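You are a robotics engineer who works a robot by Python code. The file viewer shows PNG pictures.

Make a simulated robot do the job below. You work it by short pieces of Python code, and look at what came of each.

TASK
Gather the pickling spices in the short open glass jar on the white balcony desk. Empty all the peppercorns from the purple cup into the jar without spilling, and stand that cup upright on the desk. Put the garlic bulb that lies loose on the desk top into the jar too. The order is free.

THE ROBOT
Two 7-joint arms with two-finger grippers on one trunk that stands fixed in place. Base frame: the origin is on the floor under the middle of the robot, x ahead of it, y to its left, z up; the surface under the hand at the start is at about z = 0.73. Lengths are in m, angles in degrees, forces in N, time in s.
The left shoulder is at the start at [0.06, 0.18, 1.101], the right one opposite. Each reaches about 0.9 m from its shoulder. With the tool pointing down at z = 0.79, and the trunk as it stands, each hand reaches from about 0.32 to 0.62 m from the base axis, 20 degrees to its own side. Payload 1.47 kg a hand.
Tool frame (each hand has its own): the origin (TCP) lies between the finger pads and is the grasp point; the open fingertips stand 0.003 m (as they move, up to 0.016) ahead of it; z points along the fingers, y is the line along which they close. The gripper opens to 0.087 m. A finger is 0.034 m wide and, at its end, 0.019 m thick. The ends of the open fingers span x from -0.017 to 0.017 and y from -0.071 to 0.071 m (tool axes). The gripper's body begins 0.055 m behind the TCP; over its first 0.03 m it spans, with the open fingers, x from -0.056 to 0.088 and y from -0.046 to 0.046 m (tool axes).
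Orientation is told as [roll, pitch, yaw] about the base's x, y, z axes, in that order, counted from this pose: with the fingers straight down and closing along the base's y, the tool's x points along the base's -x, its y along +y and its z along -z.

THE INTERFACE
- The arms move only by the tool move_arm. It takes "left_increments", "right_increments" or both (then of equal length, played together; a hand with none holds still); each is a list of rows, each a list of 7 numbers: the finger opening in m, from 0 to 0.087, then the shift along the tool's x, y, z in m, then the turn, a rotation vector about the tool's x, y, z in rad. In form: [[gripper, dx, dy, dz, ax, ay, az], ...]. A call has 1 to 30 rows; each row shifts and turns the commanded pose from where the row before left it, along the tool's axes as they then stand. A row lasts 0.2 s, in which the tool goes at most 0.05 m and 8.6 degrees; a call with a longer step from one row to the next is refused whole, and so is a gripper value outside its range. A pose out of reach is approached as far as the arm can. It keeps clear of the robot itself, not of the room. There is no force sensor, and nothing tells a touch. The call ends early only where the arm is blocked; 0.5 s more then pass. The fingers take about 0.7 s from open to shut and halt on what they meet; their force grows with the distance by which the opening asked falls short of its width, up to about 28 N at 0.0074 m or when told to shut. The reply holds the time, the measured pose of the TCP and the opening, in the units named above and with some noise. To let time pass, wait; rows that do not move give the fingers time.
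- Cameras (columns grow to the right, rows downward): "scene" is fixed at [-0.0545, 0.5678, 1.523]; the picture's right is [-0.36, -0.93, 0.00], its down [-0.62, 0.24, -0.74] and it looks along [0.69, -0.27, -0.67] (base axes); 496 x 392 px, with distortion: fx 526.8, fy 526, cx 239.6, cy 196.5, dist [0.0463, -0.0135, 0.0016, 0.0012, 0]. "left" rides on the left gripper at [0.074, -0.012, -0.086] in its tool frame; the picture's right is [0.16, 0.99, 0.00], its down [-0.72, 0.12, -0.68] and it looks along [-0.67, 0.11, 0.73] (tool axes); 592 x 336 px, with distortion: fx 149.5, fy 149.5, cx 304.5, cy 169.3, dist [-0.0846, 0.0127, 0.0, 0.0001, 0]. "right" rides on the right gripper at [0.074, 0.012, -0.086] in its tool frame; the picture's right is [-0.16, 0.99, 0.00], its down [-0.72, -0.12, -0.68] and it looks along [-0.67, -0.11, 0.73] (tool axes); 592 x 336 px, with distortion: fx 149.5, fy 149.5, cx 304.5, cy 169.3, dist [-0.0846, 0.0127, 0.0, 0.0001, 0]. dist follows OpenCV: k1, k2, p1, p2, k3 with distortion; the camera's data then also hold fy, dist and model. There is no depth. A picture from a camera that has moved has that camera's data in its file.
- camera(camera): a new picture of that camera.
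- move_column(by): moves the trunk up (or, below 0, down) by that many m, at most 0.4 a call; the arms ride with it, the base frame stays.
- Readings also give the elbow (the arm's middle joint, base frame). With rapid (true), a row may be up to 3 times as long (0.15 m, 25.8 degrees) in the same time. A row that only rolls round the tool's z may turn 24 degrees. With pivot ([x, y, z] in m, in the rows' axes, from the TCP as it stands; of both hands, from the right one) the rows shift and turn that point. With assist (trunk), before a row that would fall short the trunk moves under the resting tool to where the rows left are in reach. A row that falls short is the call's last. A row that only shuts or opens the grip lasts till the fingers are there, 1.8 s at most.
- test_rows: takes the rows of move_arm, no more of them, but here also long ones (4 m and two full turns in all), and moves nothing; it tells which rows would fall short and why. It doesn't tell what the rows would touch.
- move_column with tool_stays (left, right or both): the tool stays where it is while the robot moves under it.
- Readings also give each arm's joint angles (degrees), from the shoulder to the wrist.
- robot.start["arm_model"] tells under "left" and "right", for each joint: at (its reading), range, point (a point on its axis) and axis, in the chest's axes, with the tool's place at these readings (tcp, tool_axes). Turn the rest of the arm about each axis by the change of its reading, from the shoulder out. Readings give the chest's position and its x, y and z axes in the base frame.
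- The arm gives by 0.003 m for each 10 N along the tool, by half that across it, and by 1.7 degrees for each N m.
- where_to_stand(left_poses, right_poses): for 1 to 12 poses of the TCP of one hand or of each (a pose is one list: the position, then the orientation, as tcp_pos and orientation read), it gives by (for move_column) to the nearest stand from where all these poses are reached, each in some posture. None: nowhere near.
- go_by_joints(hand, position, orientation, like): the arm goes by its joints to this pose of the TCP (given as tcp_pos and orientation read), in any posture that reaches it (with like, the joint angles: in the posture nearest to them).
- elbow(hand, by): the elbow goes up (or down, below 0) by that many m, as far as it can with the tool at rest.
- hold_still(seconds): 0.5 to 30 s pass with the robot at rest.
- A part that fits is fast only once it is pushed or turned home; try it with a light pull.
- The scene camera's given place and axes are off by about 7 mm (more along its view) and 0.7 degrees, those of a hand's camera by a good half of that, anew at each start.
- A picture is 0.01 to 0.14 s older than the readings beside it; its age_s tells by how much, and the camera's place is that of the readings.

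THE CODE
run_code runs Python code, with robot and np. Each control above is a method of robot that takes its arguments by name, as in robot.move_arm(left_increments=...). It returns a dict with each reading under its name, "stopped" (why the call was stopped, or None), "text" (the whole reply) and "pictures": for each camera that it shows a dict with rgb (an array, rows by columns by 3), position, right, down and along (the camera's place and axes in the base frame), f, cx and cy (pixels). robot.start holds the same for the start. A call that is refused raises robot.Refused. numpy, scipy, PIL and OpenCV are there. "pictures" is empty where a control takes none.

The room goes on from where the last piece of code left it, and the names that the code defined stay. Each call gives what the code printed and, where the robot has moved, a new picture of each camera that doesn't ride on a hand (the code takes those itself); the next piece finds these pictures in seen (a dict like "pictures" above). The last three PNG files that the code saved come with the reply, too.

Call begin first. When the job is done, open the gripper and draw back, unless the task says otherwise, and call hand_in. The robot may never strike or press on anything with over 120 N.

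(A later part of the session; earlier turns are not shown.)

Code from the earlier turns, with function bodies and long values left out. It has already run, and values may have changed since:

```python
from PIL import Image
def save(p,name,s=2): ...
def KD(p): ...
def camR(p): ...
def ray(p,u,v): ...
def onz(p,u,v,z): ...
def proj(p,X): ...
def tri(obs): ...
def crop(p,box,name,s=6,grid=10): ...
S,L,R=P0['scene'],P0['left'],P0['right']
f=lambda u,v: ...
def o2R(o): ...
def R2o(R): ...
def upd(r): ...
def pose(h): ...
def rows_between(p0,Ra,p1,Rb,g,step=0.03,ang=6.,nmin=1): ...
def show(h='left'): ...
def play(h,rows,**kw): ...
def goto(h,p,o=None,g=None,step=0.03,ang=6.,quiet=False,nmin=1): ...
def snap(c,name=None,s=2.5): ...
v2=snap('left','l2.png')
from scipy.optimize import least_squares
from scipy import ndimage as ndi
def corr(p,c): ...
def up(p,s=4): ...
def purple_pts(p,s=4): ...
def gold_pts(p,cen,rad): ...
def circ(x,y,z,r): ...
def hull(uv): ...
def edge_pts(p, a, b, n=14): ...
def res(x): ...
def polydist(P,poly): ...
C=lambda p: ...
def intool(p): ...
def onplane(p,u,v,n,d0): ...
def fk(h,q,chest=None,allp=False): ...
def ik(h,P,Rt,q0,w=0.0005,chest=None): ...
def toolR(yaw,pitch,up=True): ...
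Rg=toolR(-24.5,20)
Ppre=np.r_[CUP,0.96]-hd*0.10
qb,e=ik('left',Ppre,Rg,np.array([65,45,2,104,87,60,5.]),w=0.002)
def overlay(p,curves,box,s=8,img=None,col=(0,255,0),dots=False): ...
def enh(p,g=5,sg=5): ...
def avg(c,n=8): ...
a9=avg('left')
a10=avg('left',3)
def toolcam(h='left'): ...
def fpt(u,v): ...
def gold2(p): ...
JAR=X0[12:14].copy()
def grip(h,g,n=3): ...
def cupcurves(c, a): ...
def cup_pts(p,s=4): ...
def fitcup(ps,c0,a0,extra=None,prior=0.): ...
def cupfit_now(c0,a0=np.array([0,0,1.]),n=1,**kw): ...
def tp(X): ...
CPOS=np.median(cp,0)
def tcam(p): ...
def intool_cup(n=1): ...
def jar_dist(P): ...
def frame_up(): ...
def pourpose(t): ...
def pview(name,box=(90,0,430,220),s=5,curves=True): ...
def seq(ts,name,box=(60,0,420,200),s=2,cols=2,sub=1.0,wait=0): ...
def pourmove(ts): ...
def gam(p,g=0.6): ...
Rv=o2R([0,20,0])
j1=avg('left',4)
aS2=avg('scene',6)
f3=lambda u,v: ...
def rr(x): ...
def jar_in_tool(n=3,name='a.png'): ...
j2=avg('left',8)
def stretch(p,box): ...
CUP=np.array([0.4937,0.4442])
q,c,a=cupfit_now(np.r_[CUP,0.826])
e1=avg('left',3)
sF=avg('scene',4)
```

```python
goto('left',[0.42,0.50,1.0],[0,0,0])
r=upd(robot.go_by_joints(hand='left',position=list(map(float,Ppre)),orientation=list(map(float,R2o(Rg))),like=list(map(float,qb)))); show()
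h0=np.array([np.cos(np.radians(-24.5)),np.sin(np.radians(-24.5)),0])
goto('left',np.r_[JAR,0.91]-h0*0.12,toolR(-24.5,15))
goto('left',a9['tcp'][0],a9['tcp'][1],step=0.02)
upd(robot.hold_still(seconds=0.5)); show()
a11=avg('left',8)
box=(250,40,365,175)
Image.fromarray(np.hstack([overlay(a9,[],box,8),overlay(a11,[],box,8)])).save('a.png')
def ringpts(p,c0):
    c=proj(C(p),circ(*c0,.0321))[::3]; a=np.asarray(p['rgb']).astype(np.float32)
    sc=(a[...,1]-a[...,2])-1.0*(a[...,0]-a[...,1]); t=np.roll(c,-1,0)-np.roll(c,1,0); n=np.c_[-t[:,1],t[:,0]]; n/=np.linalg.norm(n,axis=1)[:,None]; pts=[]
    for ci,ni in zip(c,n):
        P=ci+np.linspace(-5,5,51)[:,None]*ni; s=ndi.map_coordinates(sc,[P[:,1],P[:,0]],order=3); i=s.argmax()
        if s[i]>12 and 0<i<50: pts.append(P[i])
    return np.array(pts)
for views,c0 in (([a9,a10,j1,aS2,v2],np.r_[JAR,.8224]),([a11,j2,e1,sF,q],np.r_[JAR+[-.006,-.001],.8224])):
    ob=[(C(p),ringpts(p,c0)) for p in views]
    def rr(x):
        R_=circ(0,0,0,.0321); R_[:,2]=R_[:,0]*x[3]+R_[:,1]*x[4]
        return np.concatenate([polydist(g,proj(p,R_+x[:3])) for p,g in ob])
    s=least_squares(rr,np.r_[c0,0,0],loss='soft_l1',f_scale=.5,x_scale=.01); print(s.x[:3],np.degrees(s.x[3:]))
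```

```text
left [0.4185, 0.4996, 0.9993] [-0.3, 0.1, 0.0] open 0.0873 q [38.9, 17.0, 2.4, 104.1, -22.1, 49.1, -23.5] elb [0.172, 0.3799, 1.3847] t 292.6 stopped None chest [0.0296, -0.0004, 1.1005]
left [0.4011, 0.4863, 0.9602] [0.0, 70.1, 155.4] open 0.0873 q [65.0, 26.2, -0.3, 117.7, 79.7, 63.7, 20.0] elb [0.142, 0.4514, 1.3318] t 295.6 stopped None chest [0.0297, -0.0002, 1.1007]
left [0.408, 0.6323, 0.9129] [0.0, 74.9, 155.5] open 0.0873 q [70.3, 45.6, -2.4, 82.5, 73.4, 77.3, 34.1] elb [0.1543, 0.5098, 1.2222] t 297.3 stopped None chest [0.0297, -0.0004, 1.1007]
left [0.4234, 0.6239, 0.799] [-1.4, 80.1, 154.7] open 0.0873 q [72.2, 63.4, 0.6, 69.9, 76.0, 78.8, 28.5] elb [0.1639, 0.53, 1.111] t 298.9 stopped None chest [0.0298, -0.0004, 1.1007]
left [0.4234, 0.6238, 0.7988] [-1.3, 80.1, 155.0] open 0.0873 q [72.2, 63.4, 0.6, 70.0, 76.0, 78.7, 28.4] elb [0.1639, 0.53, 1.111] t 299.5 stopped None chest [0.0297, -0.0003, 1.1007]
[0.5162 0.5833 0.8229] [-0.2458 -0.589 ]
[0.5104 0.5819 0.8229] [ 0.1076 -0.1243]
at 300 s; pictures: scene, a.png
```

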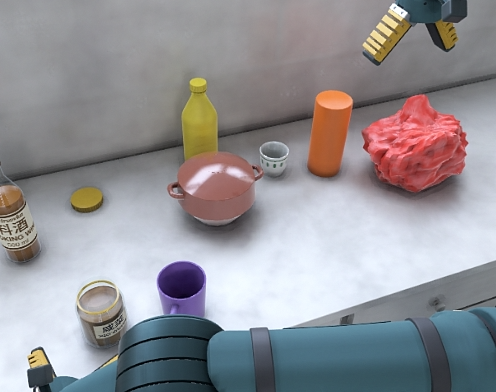

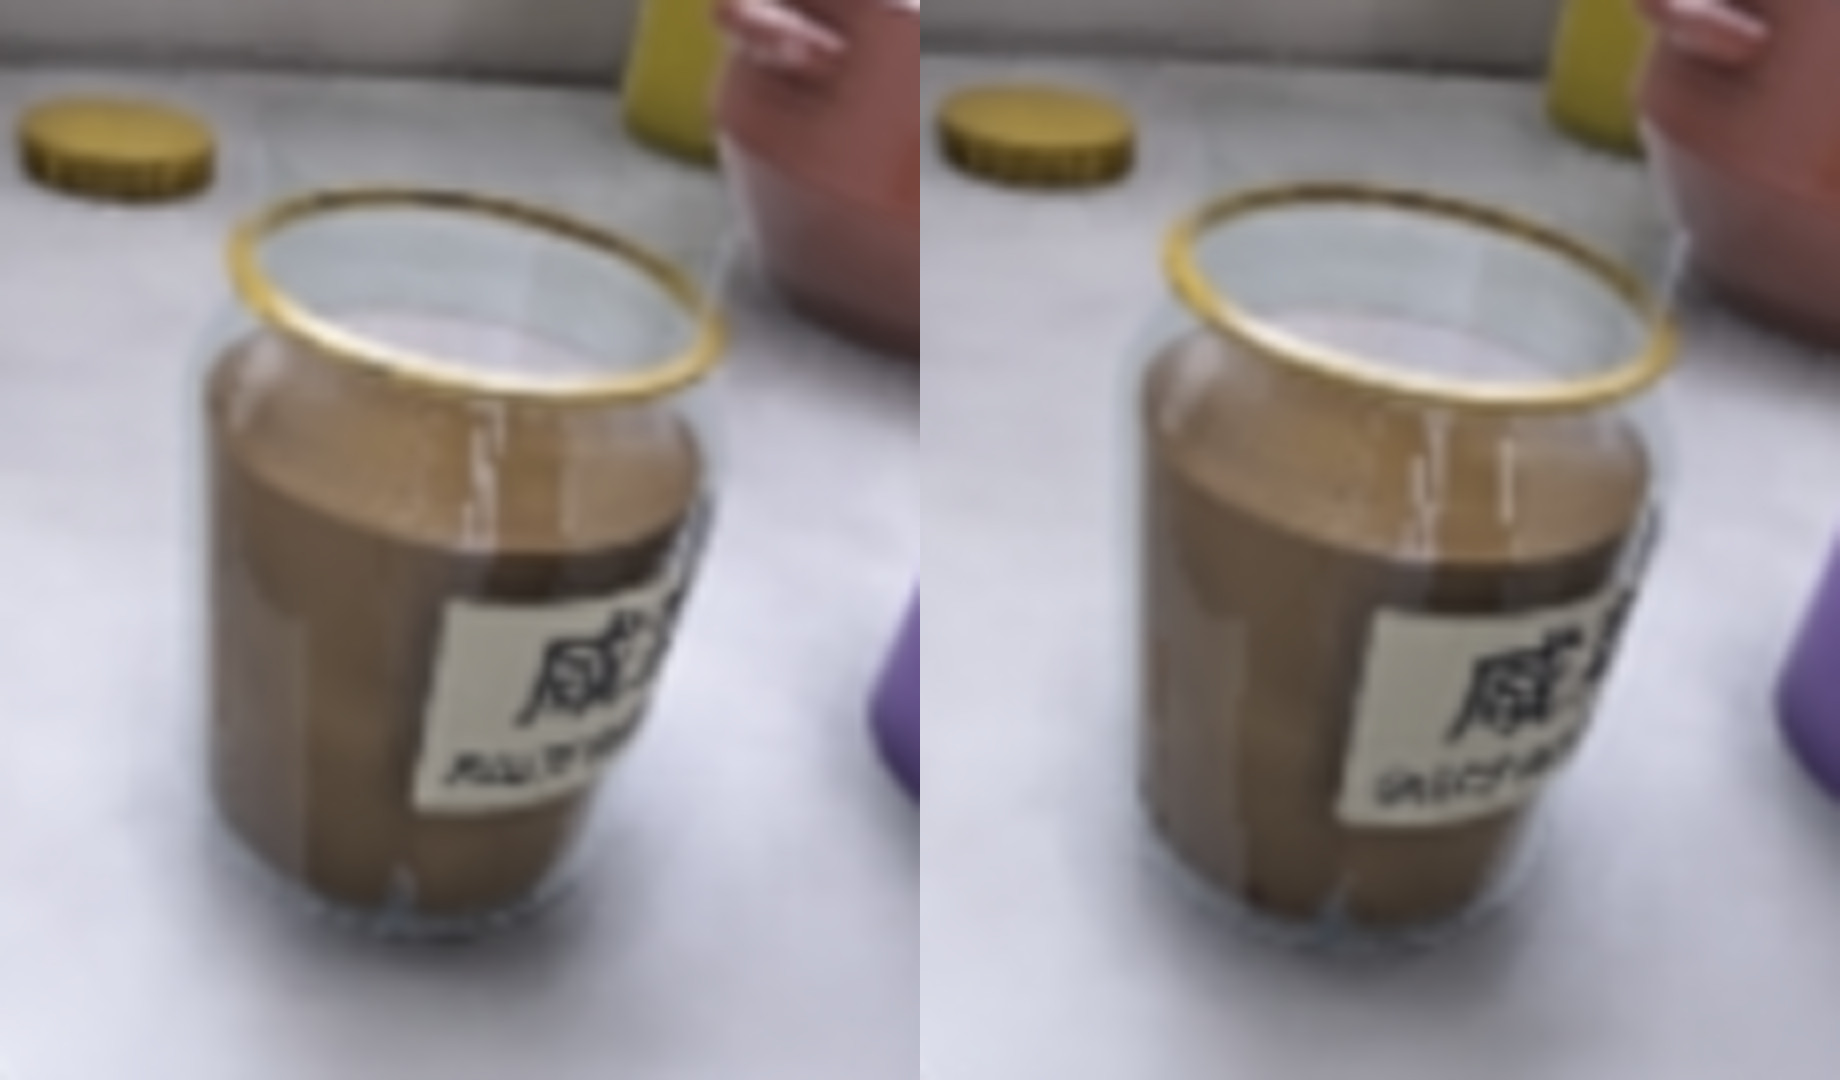

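```python
goto('left',np.r_[JAR,0.92]-h0*0.14,toolR(-24.5,15),step=0.02)
goto('left',Ppre,Rg)
r=upd(robot.go_by_joints(hand='left',position=[0.42,0.50,1.0],orientation=[0,0,0],like=[29.8,17.3,-8.4,104.0,-18.4,48.1,-26.7])); show()
goto('left',[0.3766,0.4754,1.1826],[0,0,0])
upd(robot.hold_still(seconds=1)); show('right')
```

```text
left [0.3888, 0.6426, 0.9183] [0.2, 75.4, 155.3] open 0.0873 q [72.6, 45.2, -2.1, 81.3, 71.6, 79.9, 35.0] elb [0.1447, 0.5141, 1.2239] t 301.4 stopped None chest [0.0298, -0.0001, 1.1007]
left [0.4033, 0.4841, 0.9589] [-0.5, 70.1, 155.3] open 0.0873 q [65.4, 26.4, 0.5, 118.0, 80.4, 63.0, 19.4] elb [0.1437, 0.4493, 1.3309] t 303.1 stopped None chest [0.0297, -0.0002, 1.1007]
left [0.4201, 0.5005, 1.0011] [-0.1, 0.1, 0.0] open 0.0873 q [29.9, 17.2, -8.3, 103.8, -18.0, 48.3, -26.8] elb [0.1831, 0.3662, 1.3936] t 306.0 stopped None chest [0.0302, 0.0003, 1.1007]
left [0.3757, 0.4727, 1.1819] [0.0, 0.0, 0.1] open 0.0873 q [24.3, -1.8, -5.6, 99.5, -18.3, 72.8, -25.8] elb [0.0857, 0.3198, 1.4377] t 307.8 stopped None chest [0.0301, 0.0003, 1.1007]
right [0.5478, 0.0439, 1.1487] [-0.1, 0.1, 0.0] open 0.0868 q [-33.2, 37.6, -3.6, 79.0, -15.6, 74.4, 35.8] elb [0.2705, -0.1432, 1.3962] t 308.8 stopped None chest [0.0301, 0.0003, 1.1007]
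at 309 s; pictures: scene
```

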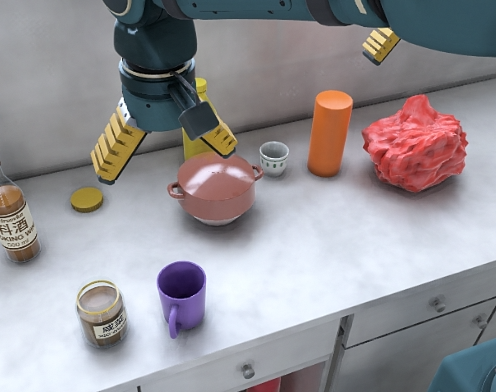

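Request:
hand_in()

```text
Handed in.
```

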